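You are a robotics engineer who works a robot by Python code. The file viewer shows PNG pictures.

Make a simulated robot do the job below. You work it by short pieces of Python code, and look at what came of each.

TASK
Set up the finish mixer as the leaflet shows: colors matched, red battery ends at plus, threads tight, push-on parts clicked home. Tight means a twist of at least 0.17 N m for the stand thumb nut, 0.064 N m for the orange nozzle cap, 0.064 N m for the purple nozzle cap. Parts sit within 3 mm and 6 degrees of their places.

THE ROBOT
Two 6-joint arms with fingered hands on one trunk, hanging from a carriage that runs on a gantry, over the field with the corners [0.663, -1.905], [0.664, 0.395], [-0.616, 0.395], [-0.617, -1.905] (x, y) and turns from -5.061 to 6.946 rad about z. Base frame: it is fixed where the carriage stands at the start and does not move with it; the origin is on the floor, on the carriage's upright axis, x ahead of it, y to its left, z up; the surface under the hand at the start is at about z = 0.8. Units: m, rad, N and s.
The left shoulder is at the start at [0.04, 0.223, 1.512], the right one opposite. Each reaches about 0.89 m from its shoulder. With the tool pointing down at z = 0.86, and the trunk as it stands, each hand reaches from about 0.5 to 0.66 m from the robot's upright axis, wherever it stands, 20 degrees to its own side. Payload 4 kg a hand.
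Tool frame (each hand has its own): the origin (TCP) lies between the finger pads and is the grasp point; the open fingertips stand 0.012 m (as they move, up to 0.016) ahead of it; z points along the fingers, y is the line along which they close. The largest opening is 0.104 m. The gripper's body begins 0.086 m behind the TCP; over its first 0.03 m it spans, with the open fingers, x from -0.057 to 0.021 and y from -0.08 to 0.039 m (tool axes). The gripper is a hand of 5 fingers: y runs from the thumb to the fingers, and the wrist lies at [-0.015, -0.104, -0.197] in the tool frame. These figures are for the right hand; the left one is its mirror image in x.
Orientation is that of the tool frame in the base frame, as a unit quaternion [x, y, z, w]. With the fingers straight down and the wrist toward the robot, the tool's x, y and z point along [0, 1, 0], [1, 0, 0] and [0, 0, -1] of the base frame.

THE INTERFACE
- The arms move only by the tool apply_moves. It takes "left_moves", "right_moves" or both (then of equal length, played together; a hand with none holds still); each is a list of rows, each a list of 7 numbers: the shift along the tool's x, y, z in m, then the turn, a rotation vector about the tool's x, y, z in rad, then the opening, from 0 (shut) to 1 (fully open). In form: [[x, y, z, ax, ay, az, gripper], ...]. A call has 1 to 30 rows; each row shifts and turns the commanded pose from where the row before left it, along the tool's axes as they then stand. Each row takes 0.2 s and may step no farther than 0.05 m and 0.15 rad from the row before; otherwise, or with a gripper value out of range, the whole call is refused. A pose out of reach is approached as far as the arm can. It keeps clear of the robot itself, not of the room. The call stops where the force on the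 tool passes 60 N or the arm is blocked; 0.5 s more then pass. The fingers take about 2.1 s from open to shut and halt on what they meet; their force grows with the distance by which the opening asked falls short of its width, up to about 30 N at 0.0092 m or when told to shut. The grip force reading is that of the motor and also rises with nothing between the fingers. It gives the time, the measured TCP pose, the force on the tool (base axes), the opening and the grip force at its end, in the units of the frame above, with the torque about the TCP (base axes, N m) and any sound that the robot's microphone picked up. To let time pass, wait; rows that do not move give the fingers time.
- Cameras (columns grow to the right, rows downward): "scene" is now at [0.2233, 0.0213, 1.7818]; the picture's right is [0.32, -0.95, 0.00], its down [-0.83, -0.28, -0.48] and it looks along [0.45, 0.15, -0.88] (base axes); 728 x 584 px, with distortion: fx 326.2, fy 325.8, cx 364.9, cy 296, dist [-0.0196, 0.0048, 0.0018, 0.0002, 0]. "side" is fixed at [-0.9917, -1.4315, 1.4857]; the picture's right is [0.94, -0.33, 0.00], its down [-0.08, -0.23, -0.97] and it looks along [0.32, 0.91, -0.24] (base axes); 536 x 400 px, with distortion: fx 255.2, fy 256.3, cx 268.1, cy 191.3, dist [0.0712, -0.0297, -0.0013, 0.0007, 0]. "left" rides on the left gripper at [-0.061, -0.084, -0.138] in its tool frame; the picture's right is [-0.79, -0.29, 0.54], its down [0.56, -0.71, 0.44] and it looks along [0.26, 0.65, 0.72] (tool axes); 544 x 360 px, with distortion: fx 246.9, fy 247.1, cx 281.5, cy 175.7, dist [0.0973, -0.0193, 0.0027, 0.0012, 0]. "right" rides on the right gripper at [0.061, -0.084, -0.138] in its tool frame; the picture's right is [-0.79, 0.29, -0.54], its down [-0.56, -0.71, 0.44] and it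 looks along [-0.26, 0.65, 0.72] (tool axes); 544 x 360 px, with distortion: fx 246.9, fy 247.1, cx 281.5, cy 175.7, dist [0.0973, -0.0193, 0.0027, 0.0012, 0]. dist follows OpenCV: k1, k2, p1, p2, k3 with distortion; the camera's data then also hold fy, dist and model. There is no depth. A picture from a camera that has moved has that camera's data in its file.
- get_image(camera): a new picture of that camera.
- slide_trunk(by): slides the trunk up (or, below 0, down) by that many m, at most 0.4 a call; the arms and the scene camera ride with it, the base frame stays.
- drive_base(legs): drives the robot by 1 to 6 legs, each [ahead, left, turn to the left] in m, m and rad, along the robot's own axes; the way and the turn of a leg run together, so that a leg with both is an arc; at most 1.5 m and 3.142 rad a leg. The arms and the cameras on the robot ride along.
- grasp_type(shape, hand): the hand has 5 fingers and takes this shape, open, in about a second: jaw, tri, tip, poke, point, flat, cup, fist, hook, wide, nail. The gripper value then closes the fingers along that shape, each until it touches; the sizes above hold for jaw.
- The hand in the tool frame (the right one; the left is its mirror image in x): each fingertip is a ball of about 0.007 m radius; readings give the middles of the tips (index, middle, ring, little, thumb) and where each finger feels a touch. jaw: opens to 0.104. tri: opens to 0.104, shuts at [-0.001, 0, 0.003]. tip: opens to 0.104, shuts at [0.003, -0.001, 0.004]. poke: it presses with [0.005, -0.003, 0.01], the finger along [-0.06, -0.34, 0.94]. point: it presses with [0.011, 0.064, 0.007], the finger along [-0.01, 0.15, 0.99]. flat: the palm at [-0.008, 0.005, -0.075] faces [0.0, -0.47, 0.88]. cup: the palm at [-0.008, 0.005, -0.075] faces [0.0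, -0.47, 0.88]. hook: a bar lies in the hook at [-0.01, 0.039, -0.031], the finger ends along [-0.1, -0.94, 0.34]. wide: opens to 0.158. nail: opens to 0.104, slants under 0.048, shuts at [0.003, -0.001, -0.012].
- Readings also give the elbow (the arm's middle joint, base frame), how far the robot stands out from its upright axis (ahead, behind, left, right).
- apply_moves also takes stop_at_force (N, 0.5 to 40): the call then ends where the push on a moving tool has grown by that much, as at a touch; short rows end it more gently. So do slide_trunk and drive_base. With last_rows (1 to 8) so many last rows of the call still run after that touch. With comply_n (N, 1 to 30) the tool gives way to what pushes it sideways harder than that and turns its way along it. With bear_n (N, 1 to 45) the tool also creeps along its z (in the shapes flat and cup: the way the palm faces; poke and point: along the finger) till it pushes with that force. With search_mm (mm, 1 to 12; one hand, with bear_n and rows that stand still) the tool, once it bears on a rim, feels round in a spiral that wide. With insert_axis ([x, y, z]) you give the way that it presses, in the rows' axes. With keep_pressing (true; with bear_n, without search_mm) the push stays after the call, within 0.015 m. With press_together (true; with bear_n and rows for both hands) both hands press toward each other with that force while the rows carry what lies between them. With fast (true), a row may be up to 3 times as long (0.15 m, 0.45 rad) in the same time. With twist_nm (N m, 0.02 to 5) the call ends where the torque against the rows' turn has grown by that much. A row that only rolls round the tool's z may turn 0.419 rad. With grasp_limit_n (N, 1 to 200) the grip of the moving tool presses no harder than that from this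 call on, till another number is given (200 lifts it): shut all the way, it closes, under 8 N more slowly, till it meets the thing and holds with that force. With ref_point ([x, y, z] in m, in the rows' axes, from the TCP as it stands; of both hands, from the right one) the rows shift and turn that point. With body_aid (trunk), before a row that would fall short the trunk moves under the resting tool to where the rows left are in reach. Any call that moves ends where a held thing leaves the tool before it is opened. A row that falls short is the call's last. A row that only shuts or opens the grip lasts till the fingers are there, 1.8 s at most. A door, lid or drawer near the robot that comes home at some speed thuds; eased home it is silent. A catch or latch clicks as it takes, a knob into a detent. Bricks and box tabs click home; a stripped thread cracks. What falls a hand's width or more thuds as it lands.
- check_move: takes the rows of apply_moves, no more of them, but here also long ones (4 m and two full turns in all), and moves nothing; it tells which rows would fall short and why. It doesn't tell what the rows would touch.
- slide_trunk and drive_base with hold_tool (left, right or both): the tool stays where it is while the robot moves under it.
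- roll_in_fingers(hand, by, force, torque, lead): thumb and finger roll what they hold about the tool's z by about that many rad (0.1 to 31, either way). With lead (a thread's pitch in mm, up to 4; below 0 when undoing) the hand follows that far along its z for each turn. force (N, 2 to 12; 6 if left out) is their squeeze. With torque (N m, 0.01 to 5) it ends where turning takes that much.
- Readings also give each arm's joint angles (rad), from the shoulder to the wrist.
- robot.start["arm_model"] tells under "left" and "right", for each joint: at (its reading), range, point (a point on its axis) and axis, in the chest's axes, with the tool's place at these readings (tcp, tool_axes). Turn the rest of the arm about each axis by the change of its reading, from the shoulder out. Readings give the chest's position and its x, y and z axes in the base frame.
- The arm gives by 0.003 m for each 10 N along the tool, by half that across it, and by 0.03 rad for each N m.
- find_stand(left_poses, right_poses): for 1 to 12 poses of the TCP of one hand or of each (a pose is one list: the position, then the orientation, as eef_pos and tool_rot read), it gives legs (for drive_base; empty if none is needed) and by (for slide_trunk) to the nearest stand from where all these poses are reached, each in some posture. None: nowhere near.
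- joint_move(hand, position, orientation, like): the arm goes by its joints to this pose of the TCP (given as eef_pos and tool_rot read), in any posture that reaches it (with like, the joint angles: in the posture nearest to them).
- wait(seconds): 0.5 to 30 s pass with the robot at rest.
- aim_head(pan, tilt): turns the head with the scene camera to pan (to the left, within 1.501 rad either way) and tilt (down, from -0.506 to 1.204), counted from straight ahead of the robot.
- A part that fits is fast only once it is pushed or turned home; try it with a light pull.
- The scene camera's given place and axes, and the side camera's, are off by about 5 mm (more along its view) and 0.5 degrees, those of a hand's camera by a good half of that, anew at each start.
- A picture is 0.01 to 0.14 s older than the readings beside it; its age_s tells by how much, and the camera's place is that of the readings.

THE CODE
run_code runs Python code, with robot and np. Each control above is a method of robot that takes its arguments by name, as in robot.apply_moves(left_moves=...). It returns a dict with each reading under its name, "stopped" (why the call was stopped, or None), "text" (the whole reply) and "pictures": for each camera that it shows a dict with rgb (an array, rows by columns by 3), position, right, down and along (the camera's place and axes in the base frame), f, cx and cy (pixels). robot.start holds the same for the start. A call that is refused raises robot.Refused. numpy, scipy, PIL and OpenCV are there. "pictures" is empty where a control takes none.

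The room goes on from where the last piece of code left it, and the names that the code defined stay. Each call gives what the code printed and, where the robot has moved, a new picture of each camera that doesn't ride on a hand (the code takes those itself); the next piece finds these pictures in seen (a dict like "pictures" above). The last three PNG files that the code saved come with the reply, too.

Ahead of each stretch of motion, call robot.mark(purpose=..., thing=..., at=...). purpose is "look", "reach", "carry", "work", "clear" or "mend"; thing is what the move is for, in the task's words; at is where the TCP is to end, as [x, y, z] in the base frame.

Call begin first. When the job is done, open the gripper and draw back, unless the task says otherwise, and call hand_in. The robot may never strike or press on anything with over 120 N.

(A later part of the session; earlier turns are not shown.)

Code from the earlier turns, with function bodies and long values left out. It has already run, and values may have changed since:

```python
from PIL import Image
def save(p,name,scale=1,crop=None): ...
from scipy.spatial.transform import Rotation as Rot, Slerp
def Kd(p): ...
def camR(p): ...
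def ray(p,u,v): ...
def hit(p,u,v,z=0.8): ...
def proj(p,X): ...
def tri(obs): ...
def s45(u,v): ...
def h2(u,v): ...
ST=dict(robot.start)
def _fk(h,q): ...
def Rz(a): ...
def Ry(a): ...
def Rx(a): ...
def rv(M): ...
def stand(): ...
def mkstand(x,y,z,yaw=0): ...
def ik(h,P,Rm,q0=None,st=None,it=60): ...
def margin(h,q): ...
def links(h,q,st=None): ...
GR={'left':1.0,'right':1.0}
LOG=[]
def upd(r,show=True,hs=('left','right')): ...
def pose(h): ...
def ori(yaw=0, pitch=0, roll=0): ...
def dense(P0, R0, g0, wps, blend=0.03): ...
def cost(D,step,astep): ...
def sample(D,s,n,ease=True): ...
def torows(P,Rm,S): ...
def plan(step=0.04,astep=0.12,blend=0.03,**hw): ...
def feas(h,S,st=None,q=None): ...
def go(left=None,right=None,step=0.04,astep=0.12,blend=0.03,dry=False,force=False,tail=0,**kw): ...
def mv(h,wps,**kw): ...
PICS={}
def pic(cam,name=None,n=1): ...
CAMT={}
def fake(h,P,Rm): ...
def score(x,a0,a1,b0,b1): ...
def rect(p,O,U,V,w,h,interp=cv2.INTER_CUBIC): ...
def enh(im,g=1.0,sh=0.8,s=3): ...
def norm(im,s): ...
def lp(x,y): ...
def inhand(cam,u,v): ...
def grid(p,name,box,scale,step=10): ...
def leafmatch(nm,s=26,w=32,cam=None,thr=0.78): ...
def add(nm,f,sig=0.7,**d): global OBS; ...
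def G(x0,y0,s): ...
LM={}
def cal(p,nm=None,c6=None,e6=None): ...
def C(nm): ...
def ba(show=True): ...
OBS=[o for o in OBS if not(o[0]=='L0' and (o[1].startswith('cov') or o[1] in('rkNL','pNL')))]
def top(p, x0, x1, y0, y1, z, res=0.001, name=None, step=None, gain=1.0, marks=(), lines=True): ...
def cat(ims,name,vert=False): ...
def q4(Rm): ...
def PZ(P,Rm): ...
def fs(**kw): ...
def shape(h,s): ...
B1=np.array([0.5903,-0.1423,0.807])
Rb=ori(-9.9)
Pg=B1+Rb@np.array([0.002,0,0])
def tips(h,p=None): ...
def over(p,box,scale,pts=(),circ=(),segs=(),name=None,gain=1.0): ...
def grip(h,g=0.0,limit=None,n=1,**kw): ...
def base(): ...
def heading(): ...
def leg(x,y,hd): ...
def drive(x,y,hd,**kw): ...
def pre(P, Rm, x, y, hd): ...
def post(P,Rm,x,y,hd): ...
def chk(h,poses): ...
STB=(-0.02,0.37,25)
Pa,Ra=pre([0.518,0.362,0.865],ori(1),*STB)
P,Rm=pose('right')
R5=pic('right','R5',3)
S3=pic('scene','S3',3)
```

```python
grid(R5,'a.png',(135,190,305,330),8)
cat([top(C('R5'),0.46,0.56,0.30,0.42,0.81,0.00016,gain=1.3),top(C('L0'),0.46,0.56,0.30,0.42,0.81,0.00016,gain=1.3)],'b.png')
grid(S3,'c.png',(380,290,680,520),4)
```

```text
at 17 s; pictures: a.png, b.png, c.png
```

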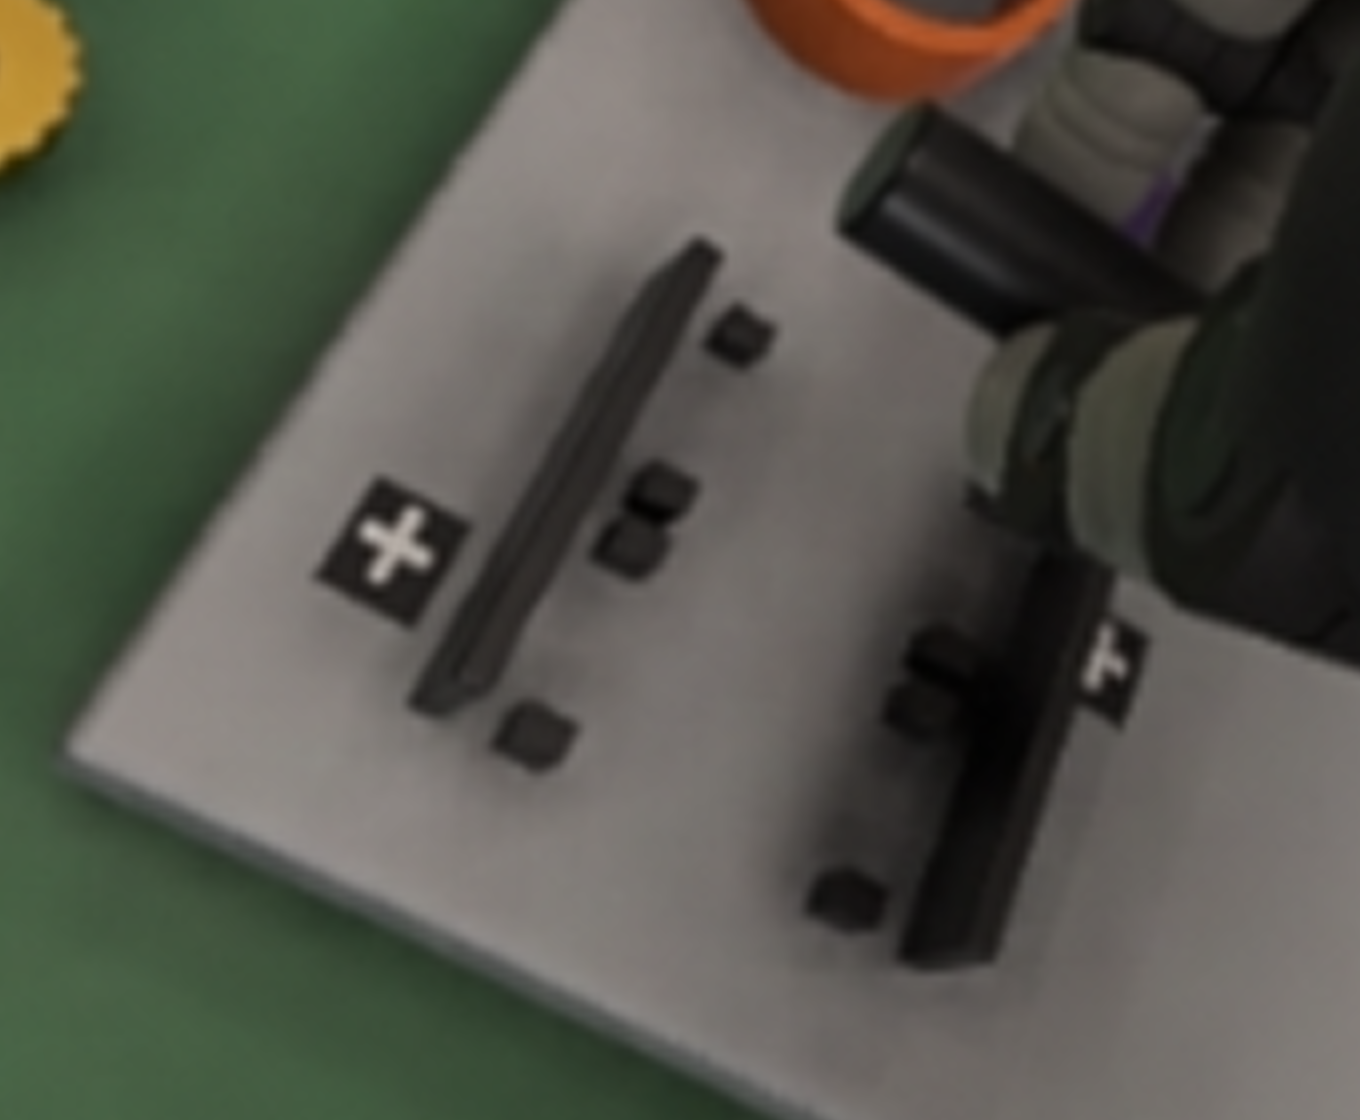

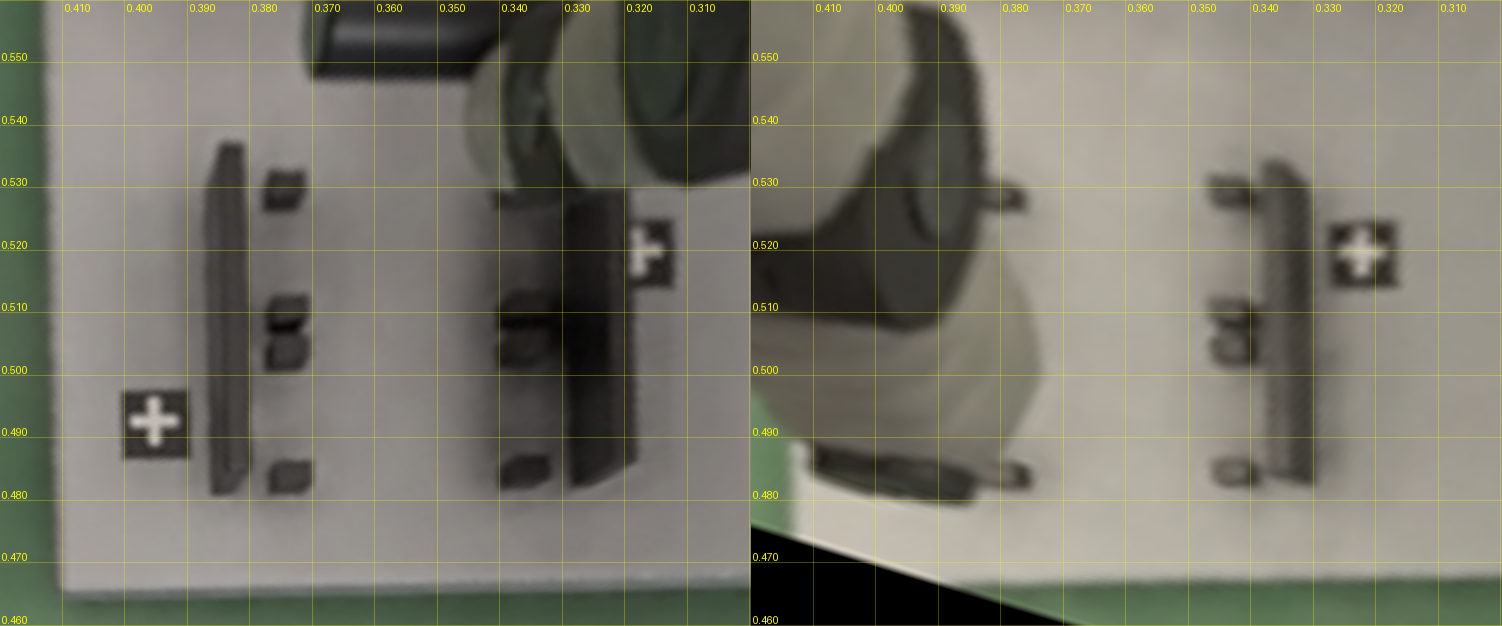

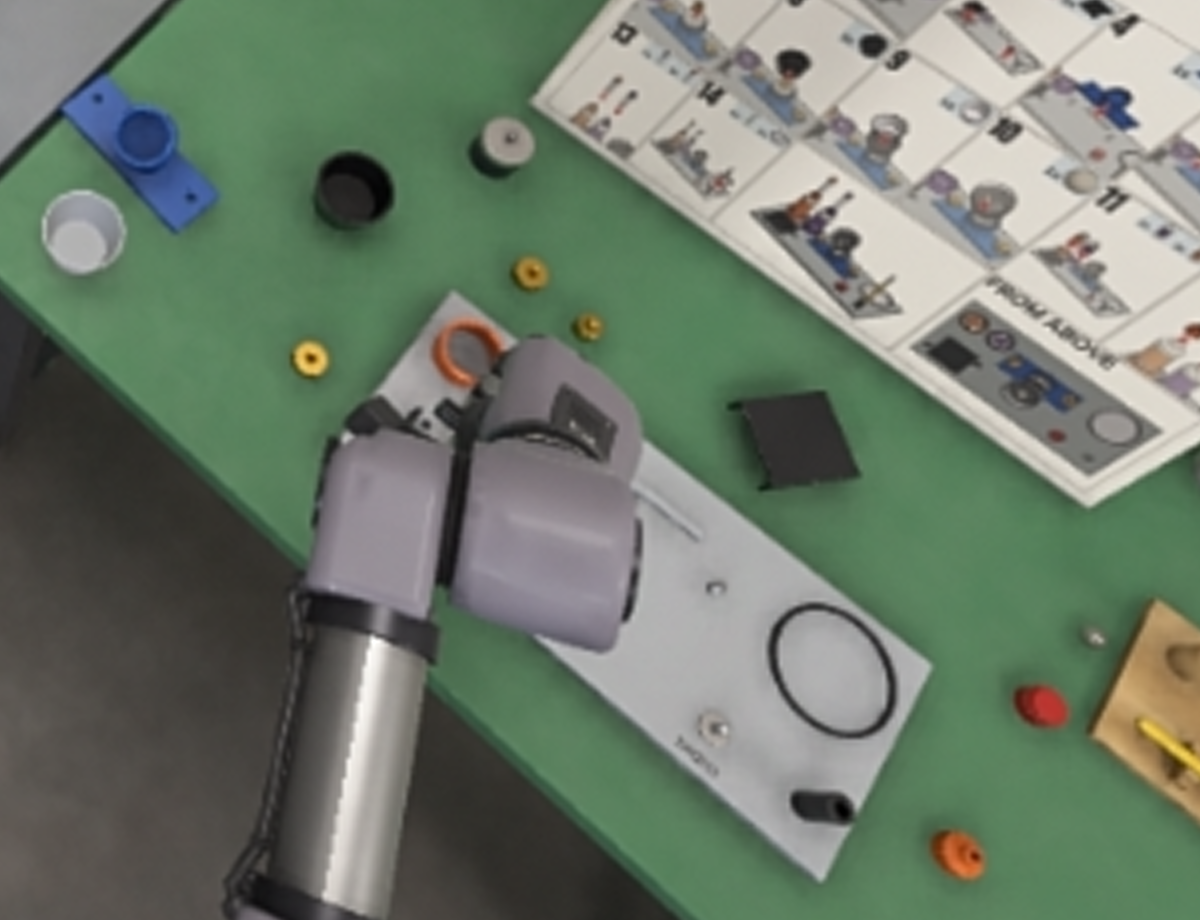

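```python
def T2(nm,z): 
    p=C(nm);return lambda x,y:tuple(proj(p,[x,y,z]))
add('R5',G(135,190,8),0.4,plusL=(395,545),pNL=(66,752))
add('R5',T2('R5',0.81),0.5,plusR=(0.5197,0.3174))
add('L0',T2('L0',0.81),0.4,plusR=(0.5194,0.3221))
add('S2',T2('S2',0.812),0.4,plusR=(0.5181,0.3207),plusL=(0.4915,0.3965))
add('R5',h2,0.6,pFL=(471,296),nutB=(256,396),nutA=(544,279),motsh=(517,133))
add('S3',G(380,290,4),0.4,pFL=(454,290),pFR=(933,666),pNR=(822,882),nutA=(532,272),nutB=(310,358),ball=(1094,636),knob=(1045,706),motsh=(512,137),rkFL=(1157,598),rkNL=(1090,732),cov1=(826,391),cov2=(860,474),spd=(721,728))
OBS+=leafmatch('S3',s=30,cam=C('S3'))+leafmatch('R5',s=30,cam=C('R5'))
add('R3',G(100,100,4),0.6,rkNL=(131,78),rkhole=(657,73))
ba()
for k,v in LM.items():
    if k[:2]!='lf': print(k,v,end='; ')
```

```text
scene [ 0.0012 -0.002   0.0072 -0.0053  0.0022 -0.0083] sd [0.002  0.0027 0.0016 0.0028 0.002  0.0017]
left [-0.0044  0.0003  0.0006  0.0044  0.001  -0.0002] sd [0.0014 0.0013 0.0014 0.003  0.0028 0.002 ]
right [ 0.0021  0.0005 -0.0049  0.0055 -0.005   0.0025] sd [0.0012 0.0013 0.0014 0.003  0.0023 0.0018]
L0 64 med 0.12 [ 0.1 -0.4  0.1 -1.3 -0.2 -0.3] [('cov3', 2.1), ('rkFL', 2.1)]
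L1 14 med 0.19 [-0.1  0.4  0.3  0.7 -0.1  0. ] []
L2 47 med 0.10 [ 0.2  0.  -0.2  0.4  0.1  0.2] []
R0 13 med 0.19 [ 0.1  0.2  0.1  0.5 -0.2  0.1] []
R1 21 med 0.21 [ 0.   0.2 -0.1  0.5 -0.1  0.5] []
R2 54 med 0.07 [-0.3 -0.2  0.1 -0.2  0.1  0.3] []
R3 2 med 0.24 [-0.1 -0.1  0.  -0.2  0.  -0. ] []
R5 36 med 0.09 [ 0.1 -0.1 -0.1 -0.  -0.2 -0.5] []
S0 117 med 0.07 [-0.  -0.  -0.  -0.   0.2  0. ] []
S1 110 med 0.05 [-0.   0.   0.   0.1 -0.   0.1] []
S2 123 med 0.05 [ 0.1 -0.  -0.1  0.1 -0.3 -0. ] []
S3 115 med 0.09 [ 0.  -0.   0.  -0.4  0.   0.1] []
Atop [ 0.8685 -0.0246  0.8862]; ball [0.712  0.0014 0.8065]; cov1 [0.7294 0.1966 0.8182]; cov2 [0.6945 0.1552 0.817 ]; cov3 [0.6488 0.1932 0.8111]; cov4 [0.6842 0.2364 0.8139]; knob [0.6501 0.0112 0.8124]; motsh [0.7252 0.4483 0.8426]; nutA [0.6658 0.3816 0.8125]; nutB [0.5106 0.4573 0.8117]; pFL [0.6159 0.4135 0.8137]; pFR [0.6232 0.0705 0.8122]; pNL [0.4643 0.4103 0.8163]; pNR [0.472  0.0672 0.8108]; rkFL [ 0.7609 -0.0185  0.8078]; rkFR [ 0.7647 -0.2107  0.8036]; rkNL [ 0.6583 -0.0185  0.8058]; rkhole [ 0.7342 -0.1228  0.8164]; spd [0.4976 0.1529 0.824 ]; syO [ 0.7331 -0.0829  0.8782]; syP [ 0.734  -0.0432  0.877 ]; plusL [0.4904 0.3962 0.8167]; plusR [0.5169 0.3207 0.8164];
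at 17 s; pictures: none, as the robot has not moved
```

```python
def cyl(c,a,r,h0,h1,p=None):
    a=np.array(a,float)/np.linalg.norm(a);c=np.array(c,float)
    ci=[(c+a*h0,r,a),(c+a*h1,r,a)];sg=[]
    if p is not None:
        n=np.cross(a,c-p['position']);n/=np.linalg.norm(n)
        sg=[(c+a*h0+s*r*n,c+a*h1+s*r*n) for s in(1,-1)]
    return ci,sg
p=C('R5');P,Rm=R5['tool']
ci,sg=cyl(P+Rm@[-0.002,-0.0007,0.0055],Rm[:,0],0.007,-0.025,0.025,p)
a=over(p,(225,185,305,265),9,circ=ci,segs=sg,gain=1.4)
b=top(p,0.46,0.55,0.31,0.41,0.815,0.000125,gain=1.3)
cat([a,b],'a.png')
p=C('R0');u=[hit(p,*h2(*x),0.807) for x in[(345,591),(324,616),(414,648),(396,672)]];print(u,np.linalg.norm(u[0]-u[2]),np.linalg.norm(u[0]-u[1]))
```

```text
[array([ 0.602 , -0.1193,  0.807 ]), array([ 0.5887, -0.1164,  0.807 ]), array([ 0.5925, -0.1676,  0.807 ]), array([ 0.5803, -0.1639,  0.807 ])] 0.049146209606613464 0.013564903509638711
at 17 s; pictures: a.png
```

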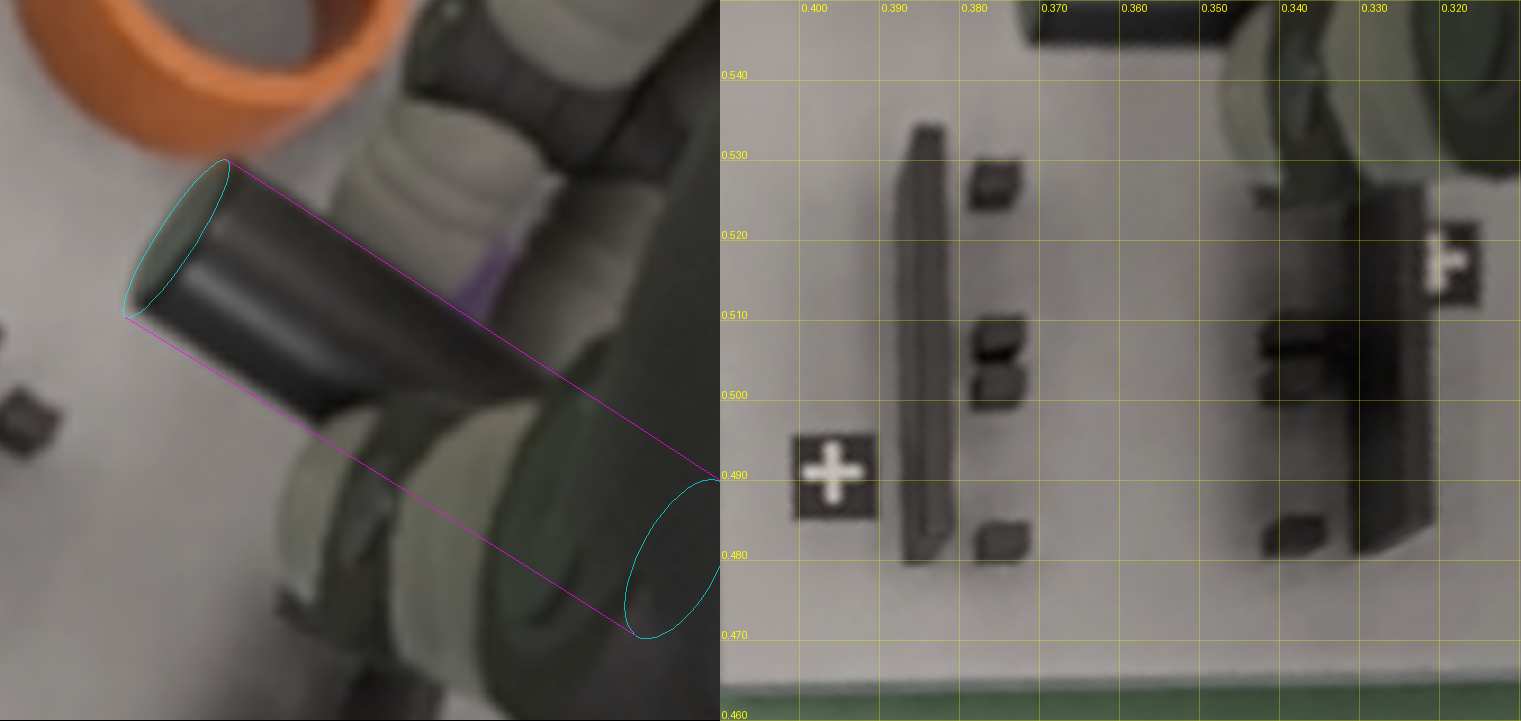

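```python
Rs=ori(1.2);bt=np.array([-0.0022,-0.0005,0.0052])
SL1=np.array([0.5158,0.358,0.822]);SL2=np.array([0.491,0.3576,0.822])
mv('right',[(SL1-Rs@bt+[0,0,0.014],Rs)],step=0.02)
R6=pic('right','R6',3)
p=C('R6');P,Rm=R6['tool']
ci,sg=cyl(P+Rm@bt,Rm[:,0],0.007,-0.025,0.025,p);c2,s2=cyl(SL1,Rs[:,0],0.007,-0.025,0.025,p)
a=over(p,(195,170,315,290),6,circ=ci+c2,segs=sg+s2,gain=1.4)
b=top(p,0.46,0.55,0.31,0.41,0.815,0.000125,gain=1.3)
cat([a,b],'a.png');print(P+Rm@bt)
```

```text
t 18.6 stopped: None | right joints allow a turn about the tool's z of: [0.0, -2.967]
  right P [0.5153 0.3595 0.8417] rot [0.3 0.  1.3] F [0.1, 0.3, -0.1] T [0.03, -0.02, 0.01] gap 0.0089 grip 14.2
    right_touch: [[0.0068, 0.0055, 0.0034], [-0.0095, 0.0053, 0.0043], -, -, [0.0001, -0.0076, 0.0045]]
[0.5148 0.3573 0.8365]
at 19 s; pictures: scene, side, a.png
```

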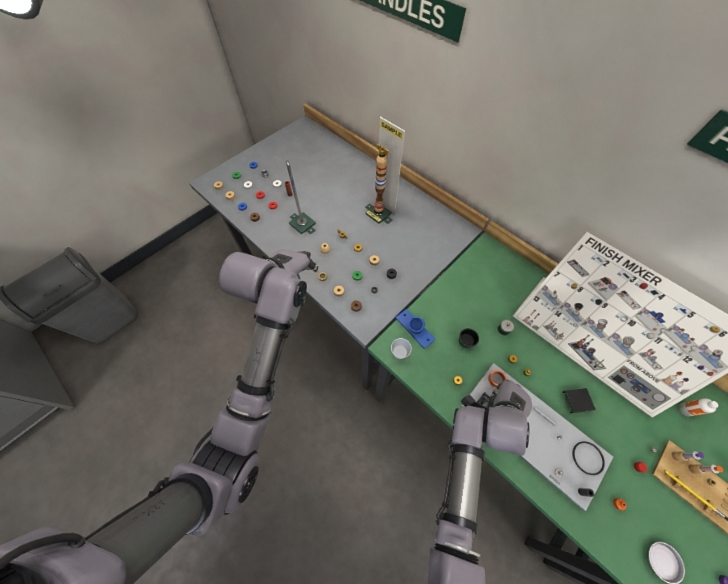

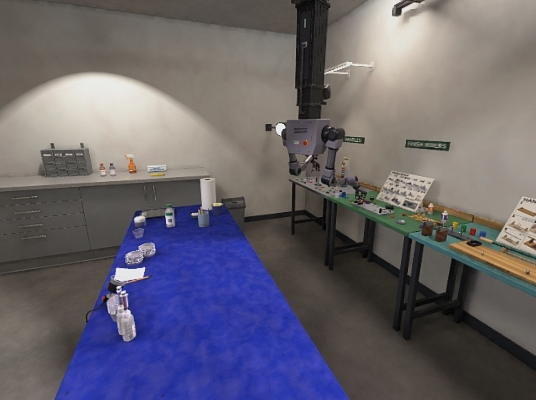

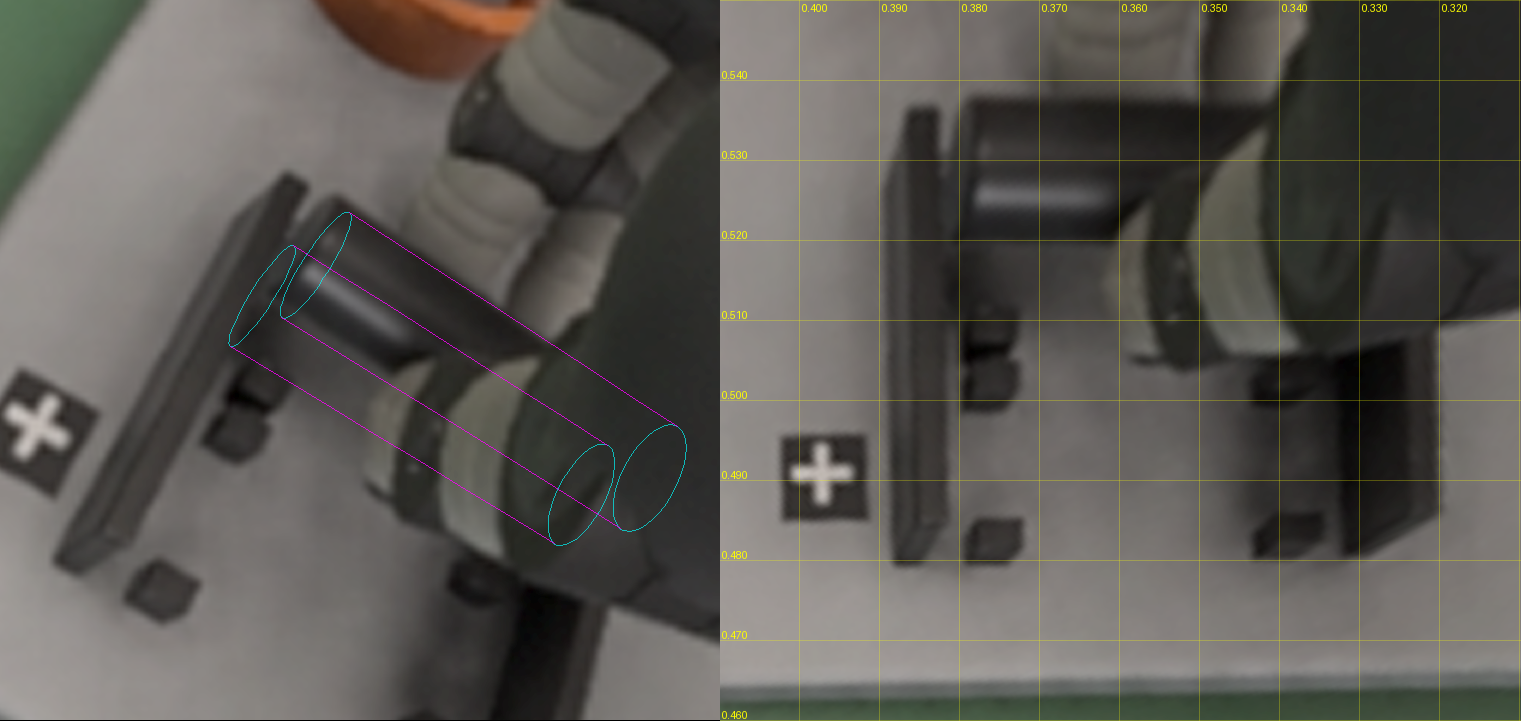

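```python
print(R6['position']-R5['position'],R6['tool'][0]-R5['tool'][0],SL1-Rs@bt+[0,0,0.014]-R5['tool'][0])
for nm,p in PICS.items():
    if p['cam']=='right':
        P,Rm=p['tool'];print(nm,Rm.T@(p['position']-P),np.round(rv(Rm.T@camR(p)@CAMT[p['cam']][1].T),4),p['age_s'])
for i in range(3):
    p=pic('right');print(p['position'],p['along'],p['age_s'])
print(robot.get_image(camera='right')['text'])
print(robot.check_move(right_moves=[[0,0,0,0,0,0,0]])['text'], tips('right'))
```

```text
[-0.0016  0.0001 -0.0416] [-0.0026 -0.0024 -0.0418] [-0.0016 -0.0017 -0.0423]
R0 [ 0.06   -0.0849 -0.1376] [0. 0. 0.] 0.018
R1 [ 0.0603 -0.0845 -0.1378] [0.0019 0.0004 0.0006] 0.022
R2 [ 0.0616 -0.0836 -0.1363] [0.0034 0.0035 0.0019] 0.028
R3 [ 0.06   -0.0847 -0.1364] [ 0.0033  0.0042 -0.0001] 0.026
R4 [ 0.0599 -0.0853 -0.1369] [0.0033 0.0035 0.0018] 0.041
R5 [ 0.0604 -0.0851 -0.1381] [ 0.0011  0.0014 -0.0003] 0.05
R6 [ 0.0629 -0.084  -0.1383] [0.0021 0.0008 0.0001] 0.041
[0.4299 0.4197 0.9803] [ 0.6533 -0.2391 -0.7184] 0.041
[0.4299 0.4197 0.9803] [ 0.6533 -0.2391 -0.7184] 0.041
[0.4299 0.4197 0.9803] [ 0.6533 -0.2391 -0.7184] 0.041
taken
every row is in reach
right fingertips at the last pose, as now bent (base frame): [[0.526, 0.366, 0.838], [0.526, 0.35, 0.837], [0.513, 0.333, 0.906], [0.51, 0.317, 0.911], [0.503, 0.36, 0.838]] [[0.5245 0.3664 0.8386]
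 [0.5253 0.3496 0.8374]
 [0.5118 0.3314 0.9064]
 [0.5095 0.3153 0.9119]
 [0.5023 0.3588 0.8386]]
at 19 s; pictures: scene, side
```

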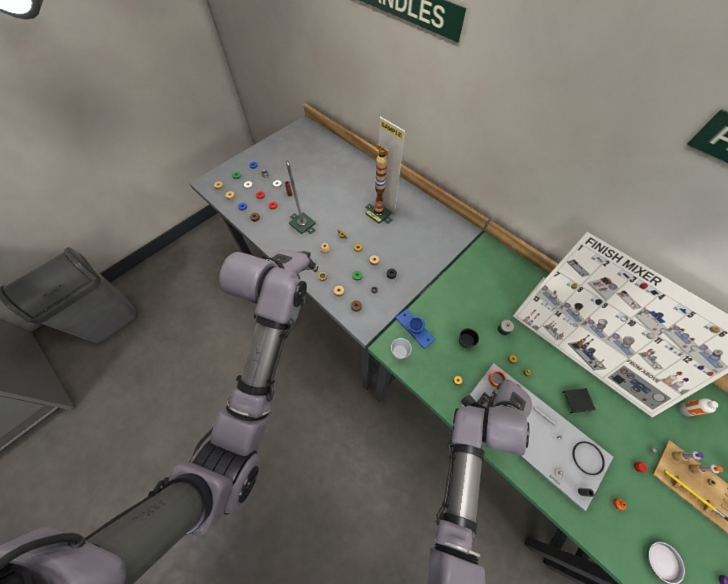

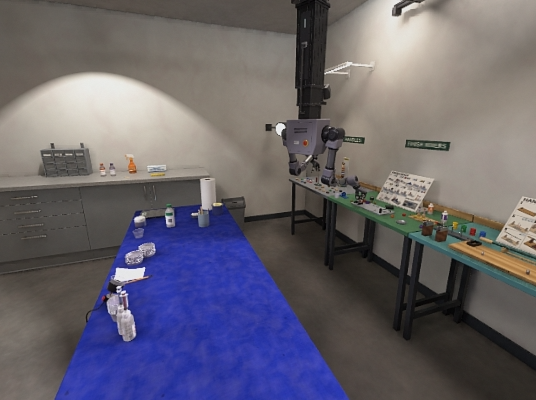

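```python
def recam():
    for h in('left','right'):
        ps=[p for p in PICS.values() if p['cam']==h]
        CAMT[h]=(np.mean([p['tool'][1].T@(p['position']-p['tool'][0]) for p in ps],0),Rot.from_matrix([p['tool'][1].T@camR(p) for p in ps]).mean().as_matrix())
recam()
def toolc(nm):
    p=PICS[nm];h=p['cam'];q=cal(p,nm,np.zeros(6));Rm=camR(q)@CAMT[h][1].T
    return q['position']-Rm@CAMT[h][0],Rm
def rel(h,d,Rw=None,g=None,n=1,**kw):
    # shift d (base axes) and turn Rw (base axes) in n rows
    P,Rm=pose(h);g0=GR[h];g=g0 if g is None else g;w=np.zeros(3) if Rw is None else rv(Rw)
    S=[(P+np.array(d)*t,Rot.from_rotvec(w*t).as_matrix()@Rm,g0+(g-g0)*t) for t in np.linspace(0,1,n+1)[1:]]
    r=upd(robot.apply_moves(**{h+'_moves':torows(P,Rm,S)},**kw),hs=(h,));GR[h]=g;return r
bt=np.array([-0.0019,0.0,0.0059])
P,Rm=toolc('R6');d=np.array([0.5158,0.359,0.822])-(P+Rm@bt);print(d)
rel('right',[d[0],d[1],d[2]-0.002],n=5,stop_at_force=4)
R7=pic('right','R7',2);p=C('R7');P,Rm=toolc('R7');print(P+Rm@bt)
ci,sg=cyl(P+Rm@bt,Rm[:,0],0.007,-0.025,0.025,p)
over(p,(195,170,315,290),6,circ=ci,segs=sg,gain=1.4,name='a.png')
```

```text
[-0.0001 -0.0007 -0.0148]
t 19.8 stopped: stopped in row 4 (right hand): the force on the tool changed by as much as was asked; the commanded pose now lies on the row's line, as far along as the tool got | right joints allow a turn about the tool's z of: [0.175, -2.793] | stopped in row 4 (right hand): the force on the tool changed by as much as was asked; the commanded pose now lies on the row's line, as far along as the tool got
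  right P [0.5164 0.3601 0.8366] rot [0.3 0.  1.3] F [-0.6, 0.7, 1.7] T [0.03, 0.05, -0.03] gap 0.0096 grip 13.9
    right_touch: [[0.0072, 0.0051, 0.0045], [-0.0085, 0.0037, 0.007], -, -, [0.0001, -0.0077, 0.0032]]
[0.5171 0.3583 0.8304]
at 20 s; pictures: scene, side, a.png
```

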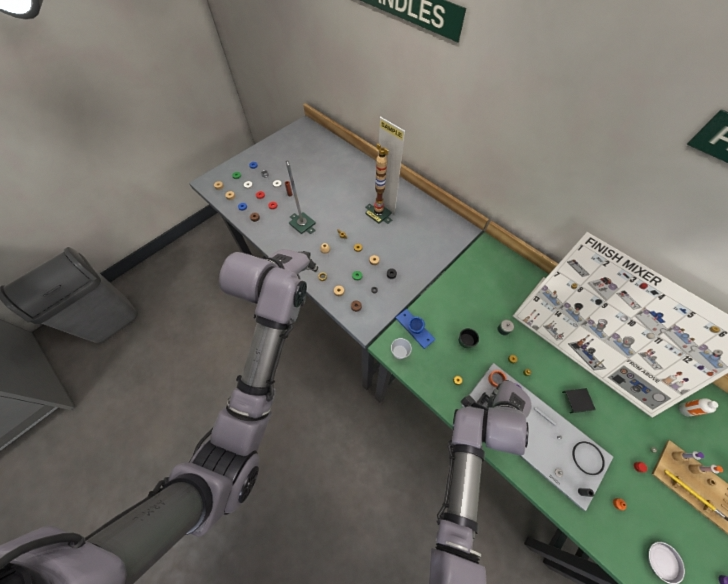

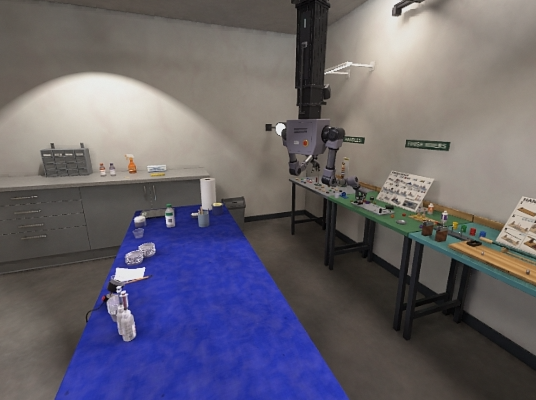

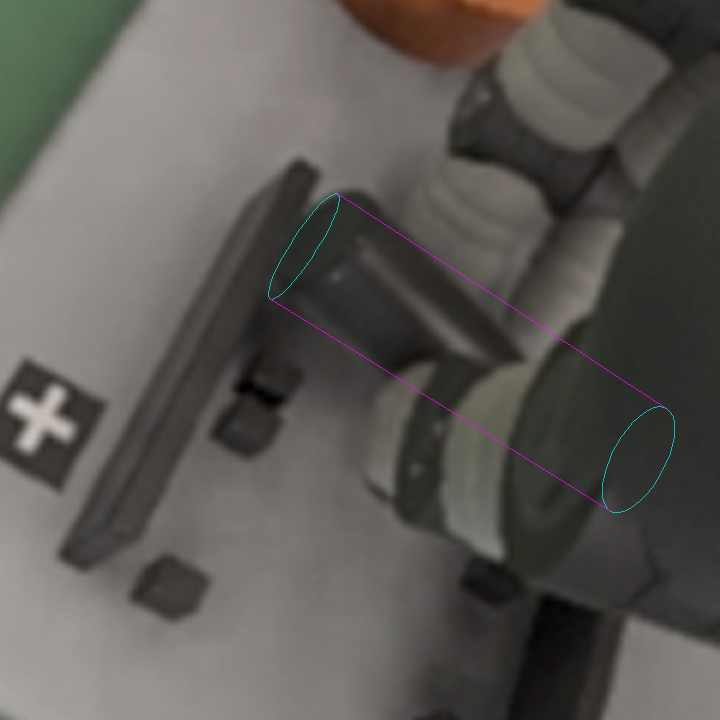

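```python
R7=pic('right','R7',8)
def bright(p,box,scale,hi=110,g=0.8):
    im=np.array(grid(p,None,box,scale)).astype(float);return Image.fromarray((255*np.clip(im/hi,0,1)**g).astype(np.uint8))
cat([bright(R6,(205,180,315,290),7,130),bright(R7,(205,180,315,290),7,130)],'a.png')
print(LOG[-1]['text'])
```

```text
t: 19.8
left_eef_pos: [0.3481, 0.8542, 1.0291]
left_tool_rot: [0.534, 0.846, -0.002, 0.0]
left_ft_force: [-0.3, -0.2, -0.4]
left_wrist_torque: [-0.01, -0.01, 0.02]
left_finger_gap: 0.104
left_grip_force: 0.0
left_shape: jaw
left_fingertips: [[-0.011, 0.0577, 0.0036], [0.0097, 0.0595, 0.0043], [0.0312, 0.059, -0.0002], [0.0548, 0.0545, -0.0179], [-0.0002, -0.0592, 0.0024]]
left_joint angles: [0.246, 0.03, 0.0, 1.857, 0.024, -1.461, 0.014]
left_elbow: [0.0183, 0.647, 1.0987]
right_eef_pos: [0.5164, 0.3601, 0.8366]
right_tool_rot: [0.699, 0.715, 0.002, -0.002]
right_ft_force: [-0.6, 0.7, 1.7]
right_wrist_torque: [0.03, 0.05, -0.03]
right_finger_gap: 0.0096
right_grip_force: 13.9
right_shape: tri
right_fingertips: [[0.0067, 0.0094, 0.0031], [-0.0097, 0.0084, 0.0023], [-0.0276, -0.0041, -0.0649], [-0.0437, -0.0068, -0.0704], [-0.0004, -0.013, 0.0031]]
right_touch: [[0.0072, 0.0051, 0.0045], [-0.0085, 0.0037, 0.007], -, -, [0.0001, -0.0077, 0.0032]]
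right_joint angles: [0.01, -0.168, 0.0, 1.422, -0.51, -0.862, 0.588]
right_elbow: [0.1151, 0.2533, 1.0825]
right joints allow a turn about the tool's z of: [0.175, -2.793]
trunk travel left (down, up): [-0.596, 0.204]
robot x, y, heading: [-0.0187, 0.3716, 0.439]
stands out: [0.615, 0.094, 0.342, 0.306]
chest position: [-0.0206, 0.3716, 1.422]
chest axes: [[0.9054, 0.4246, 0.0], [-0.4246, 0.9054, 0.0], [-0.0001, 0.0, 1.0]]
head pan, tilt: [0.325, 1.07]
stopped in row 4 (right hand): the force on the tool changed by as much as was asked; the commanded pose now lies on the row's line, as far along as the tool got
at 20 s; pictures: a.png
```

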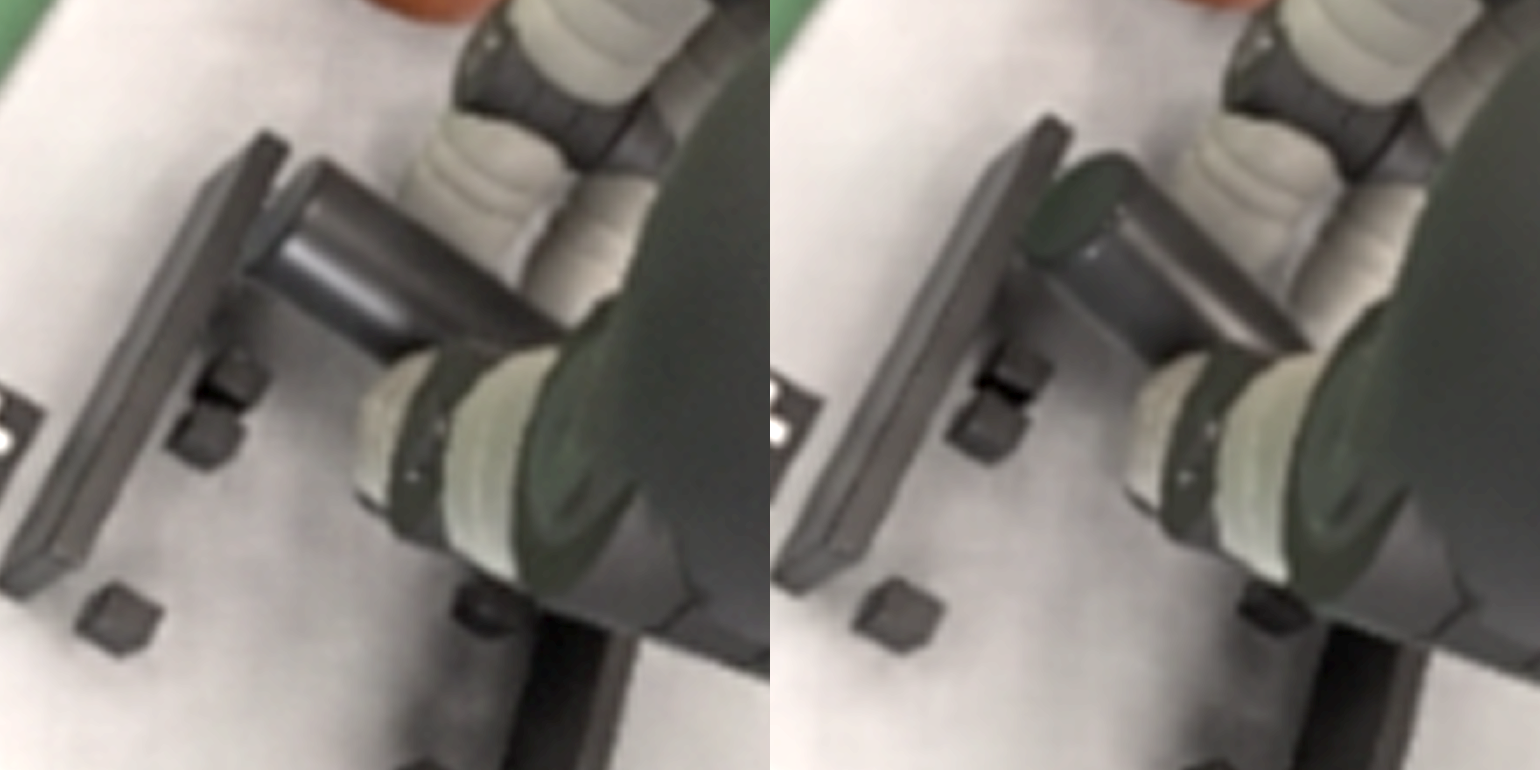

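```python
def box3(x0,x1,y0,y1,z0,z1,M=np.eye(3),c=np.zeros(3)):
    V=lambda x,y,z:c+M@np.array([x,y,z])
    s=[]
    for z in(z0,z1): s+=[(V(x0,y0,z),V(x1,y0,z)),(V(x1,y0,z),V(x1,y1,z)),(V(x1,y1,z),V(x0,y1,z)),(V(x0,y1,z),V(x0,y0,z))]
    return s+[(V(x,y,z0),V(x,y,z1)) for x in(x0,x1) for y in(y0,y1)]
def brt(p,hi=130,g=0.8):
    q=dict(p);q['rgb']=(255*np.clip(p['rgb']/hi,0,1)**g).astype(np.uint8);return q
HC=np.array([0.504,0.359,0.815]);RP=Rz(np.radians(1.2))
walls=box3(-0.0245,0.0245,0.0265,0.0295,0,0.0145,RP,HC)+box3(-0.0245,0.0245,-0.0265,-0.0295,0,0.0145,RP,HC)
ims=[]
for nm,tl in(('R6',0),('R7',17)):
    p=brt(C(nm));P,Rm=toolc(nm);a=Rx(np.radians(tl))@Rm[:,0]
    ci,sg=cyl(P+Rm@bt,a,0.007,-0.025,0.025,p);ims.append(over(p,(200,180,310,320),7,circ=ci,segs=sg+walls))
cat(ims,'a.png')
```

```text
at 20 s; pictures: a.png
```

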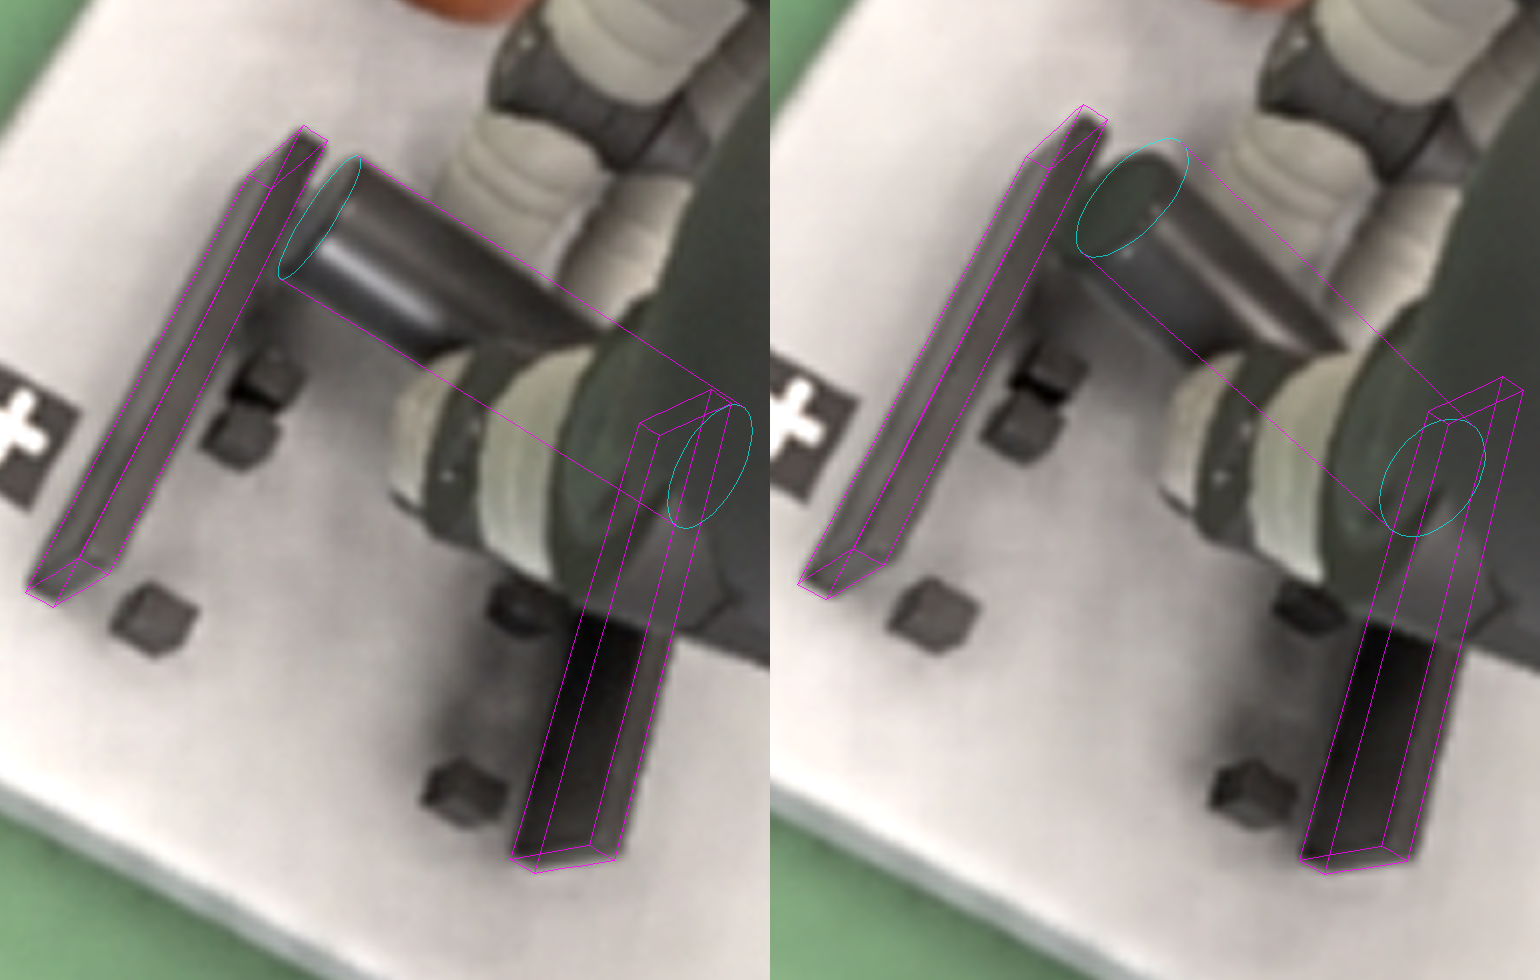

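```python
robot.mark(purpose="mend",thing="battery",at=[0.516,0.358,0.828])
r=upd(robot.apply_moves(right_moves=[[-0.001,0,0,0,0,0,0],[-0.001,0,0.0005,0,0,0,0],[0,0,0.0015,0,0,0,0],[0,0,0.002,0,0,0,0],[0,0,0.002,0,0,0,0],[0,0,0.002,0,0,0,0],[0,0,0.002,0,0,0,0]],stop_at_force=7),hs=('right',))
R8=pic('right','R8',4);p=brt(C('R8'));P,Rm=toolc('R8');print(P+Rm@bt)
ci,sg=cyl(P+Rm@bt,Rm[:,0],0.007,-0.025,0.025,p)
over(p,(200,170,310,310),6,circ=ci,segs=walls,name='a.png')
```

```text
t 21.8 stopped: stopped in row 7 (right hand): the force on the tool changed by as much as was asked; the commanded pose now lies on the row's line, as far along as the tool got | right joints allow a turn about the tool's z of: [0.175, -2.793] | stopped in row 7 (right hand): the force on the tool changed by as much as was asked; the commanded pose now lies on the row's line, as far along as the tool got
  right P [0.5175 0.3582 0.8341] rot [0.3 0.  1.3] F [-0.1, -0.9, 2.8] T [-0.01, 0.0, 0.0] gap 0.0069 grip 4.9
    right_touch: [[0.0058, 0.0023, 0.0076], [-0.0095, 0.0044, 0.0079], -, -, [0.0006, -0.0058, 0.0074]]
[0.5186 0.3555 0.8282]
at 22 s; pictures: scene, side, a.png
```

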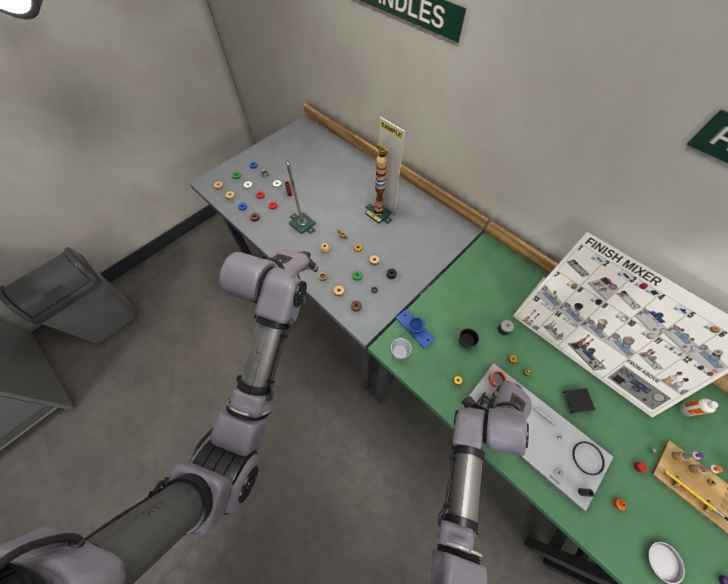

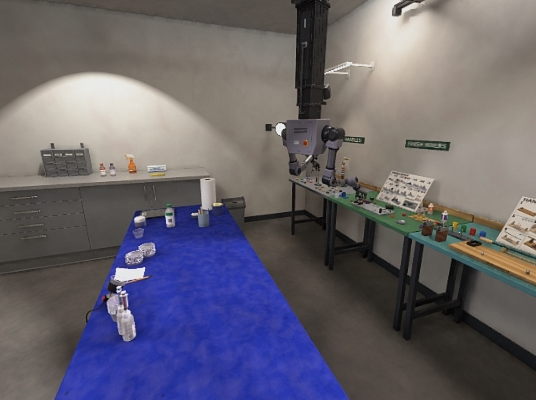

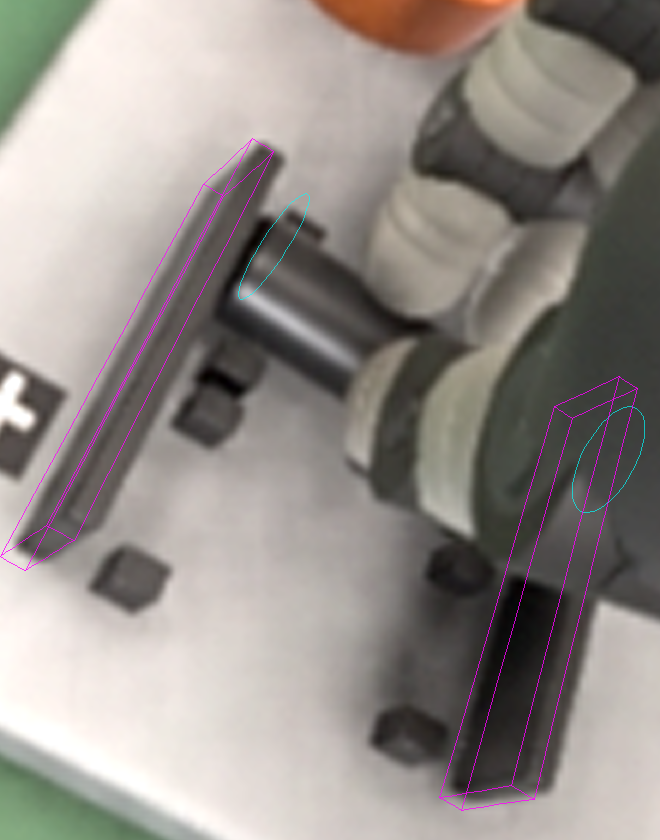

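```python
P,Rm=pose('right')
robot.mark(purpose="clear",thing="battery",at=[0.53,0.36,0.92])
mv('right',[(P+[0,0,0.006],Rm,0.2),(P+[0,0,0.04],Rm,0.3),([0.53,0.36,0.92],Rm,0.32)],step=0.025,blend=0.01)
R9=pic('right','R9',4);S4=pic('scene','S4',4)
a=top(C('R9'),0.46,0.55,0.31,0.41,0.822,0.000125,gain=1.3)
d=np.abs(S4['rgb'].astype(float)-S3['rgb']).sum(2)
cat([a,grid(np.clip(d*2,0,255).astype(np.uint8)[:,:,None].repeat(3,2),None,(440,340,640,520),4)],'a.png')
```

```text
t 23.5 stopped: None | right joints allow a turn about the tool's z of: [0.0, -2.443]
  right P [0.5278 0.3603 0.9182] rot [0.3 0.  1.3] F [-0.1, -0.3, 0.0] T [0.0, -0.01, 0.01] gap 0.0323 grip 0.0
at 23 s; pictures: scene, side, a.png
```

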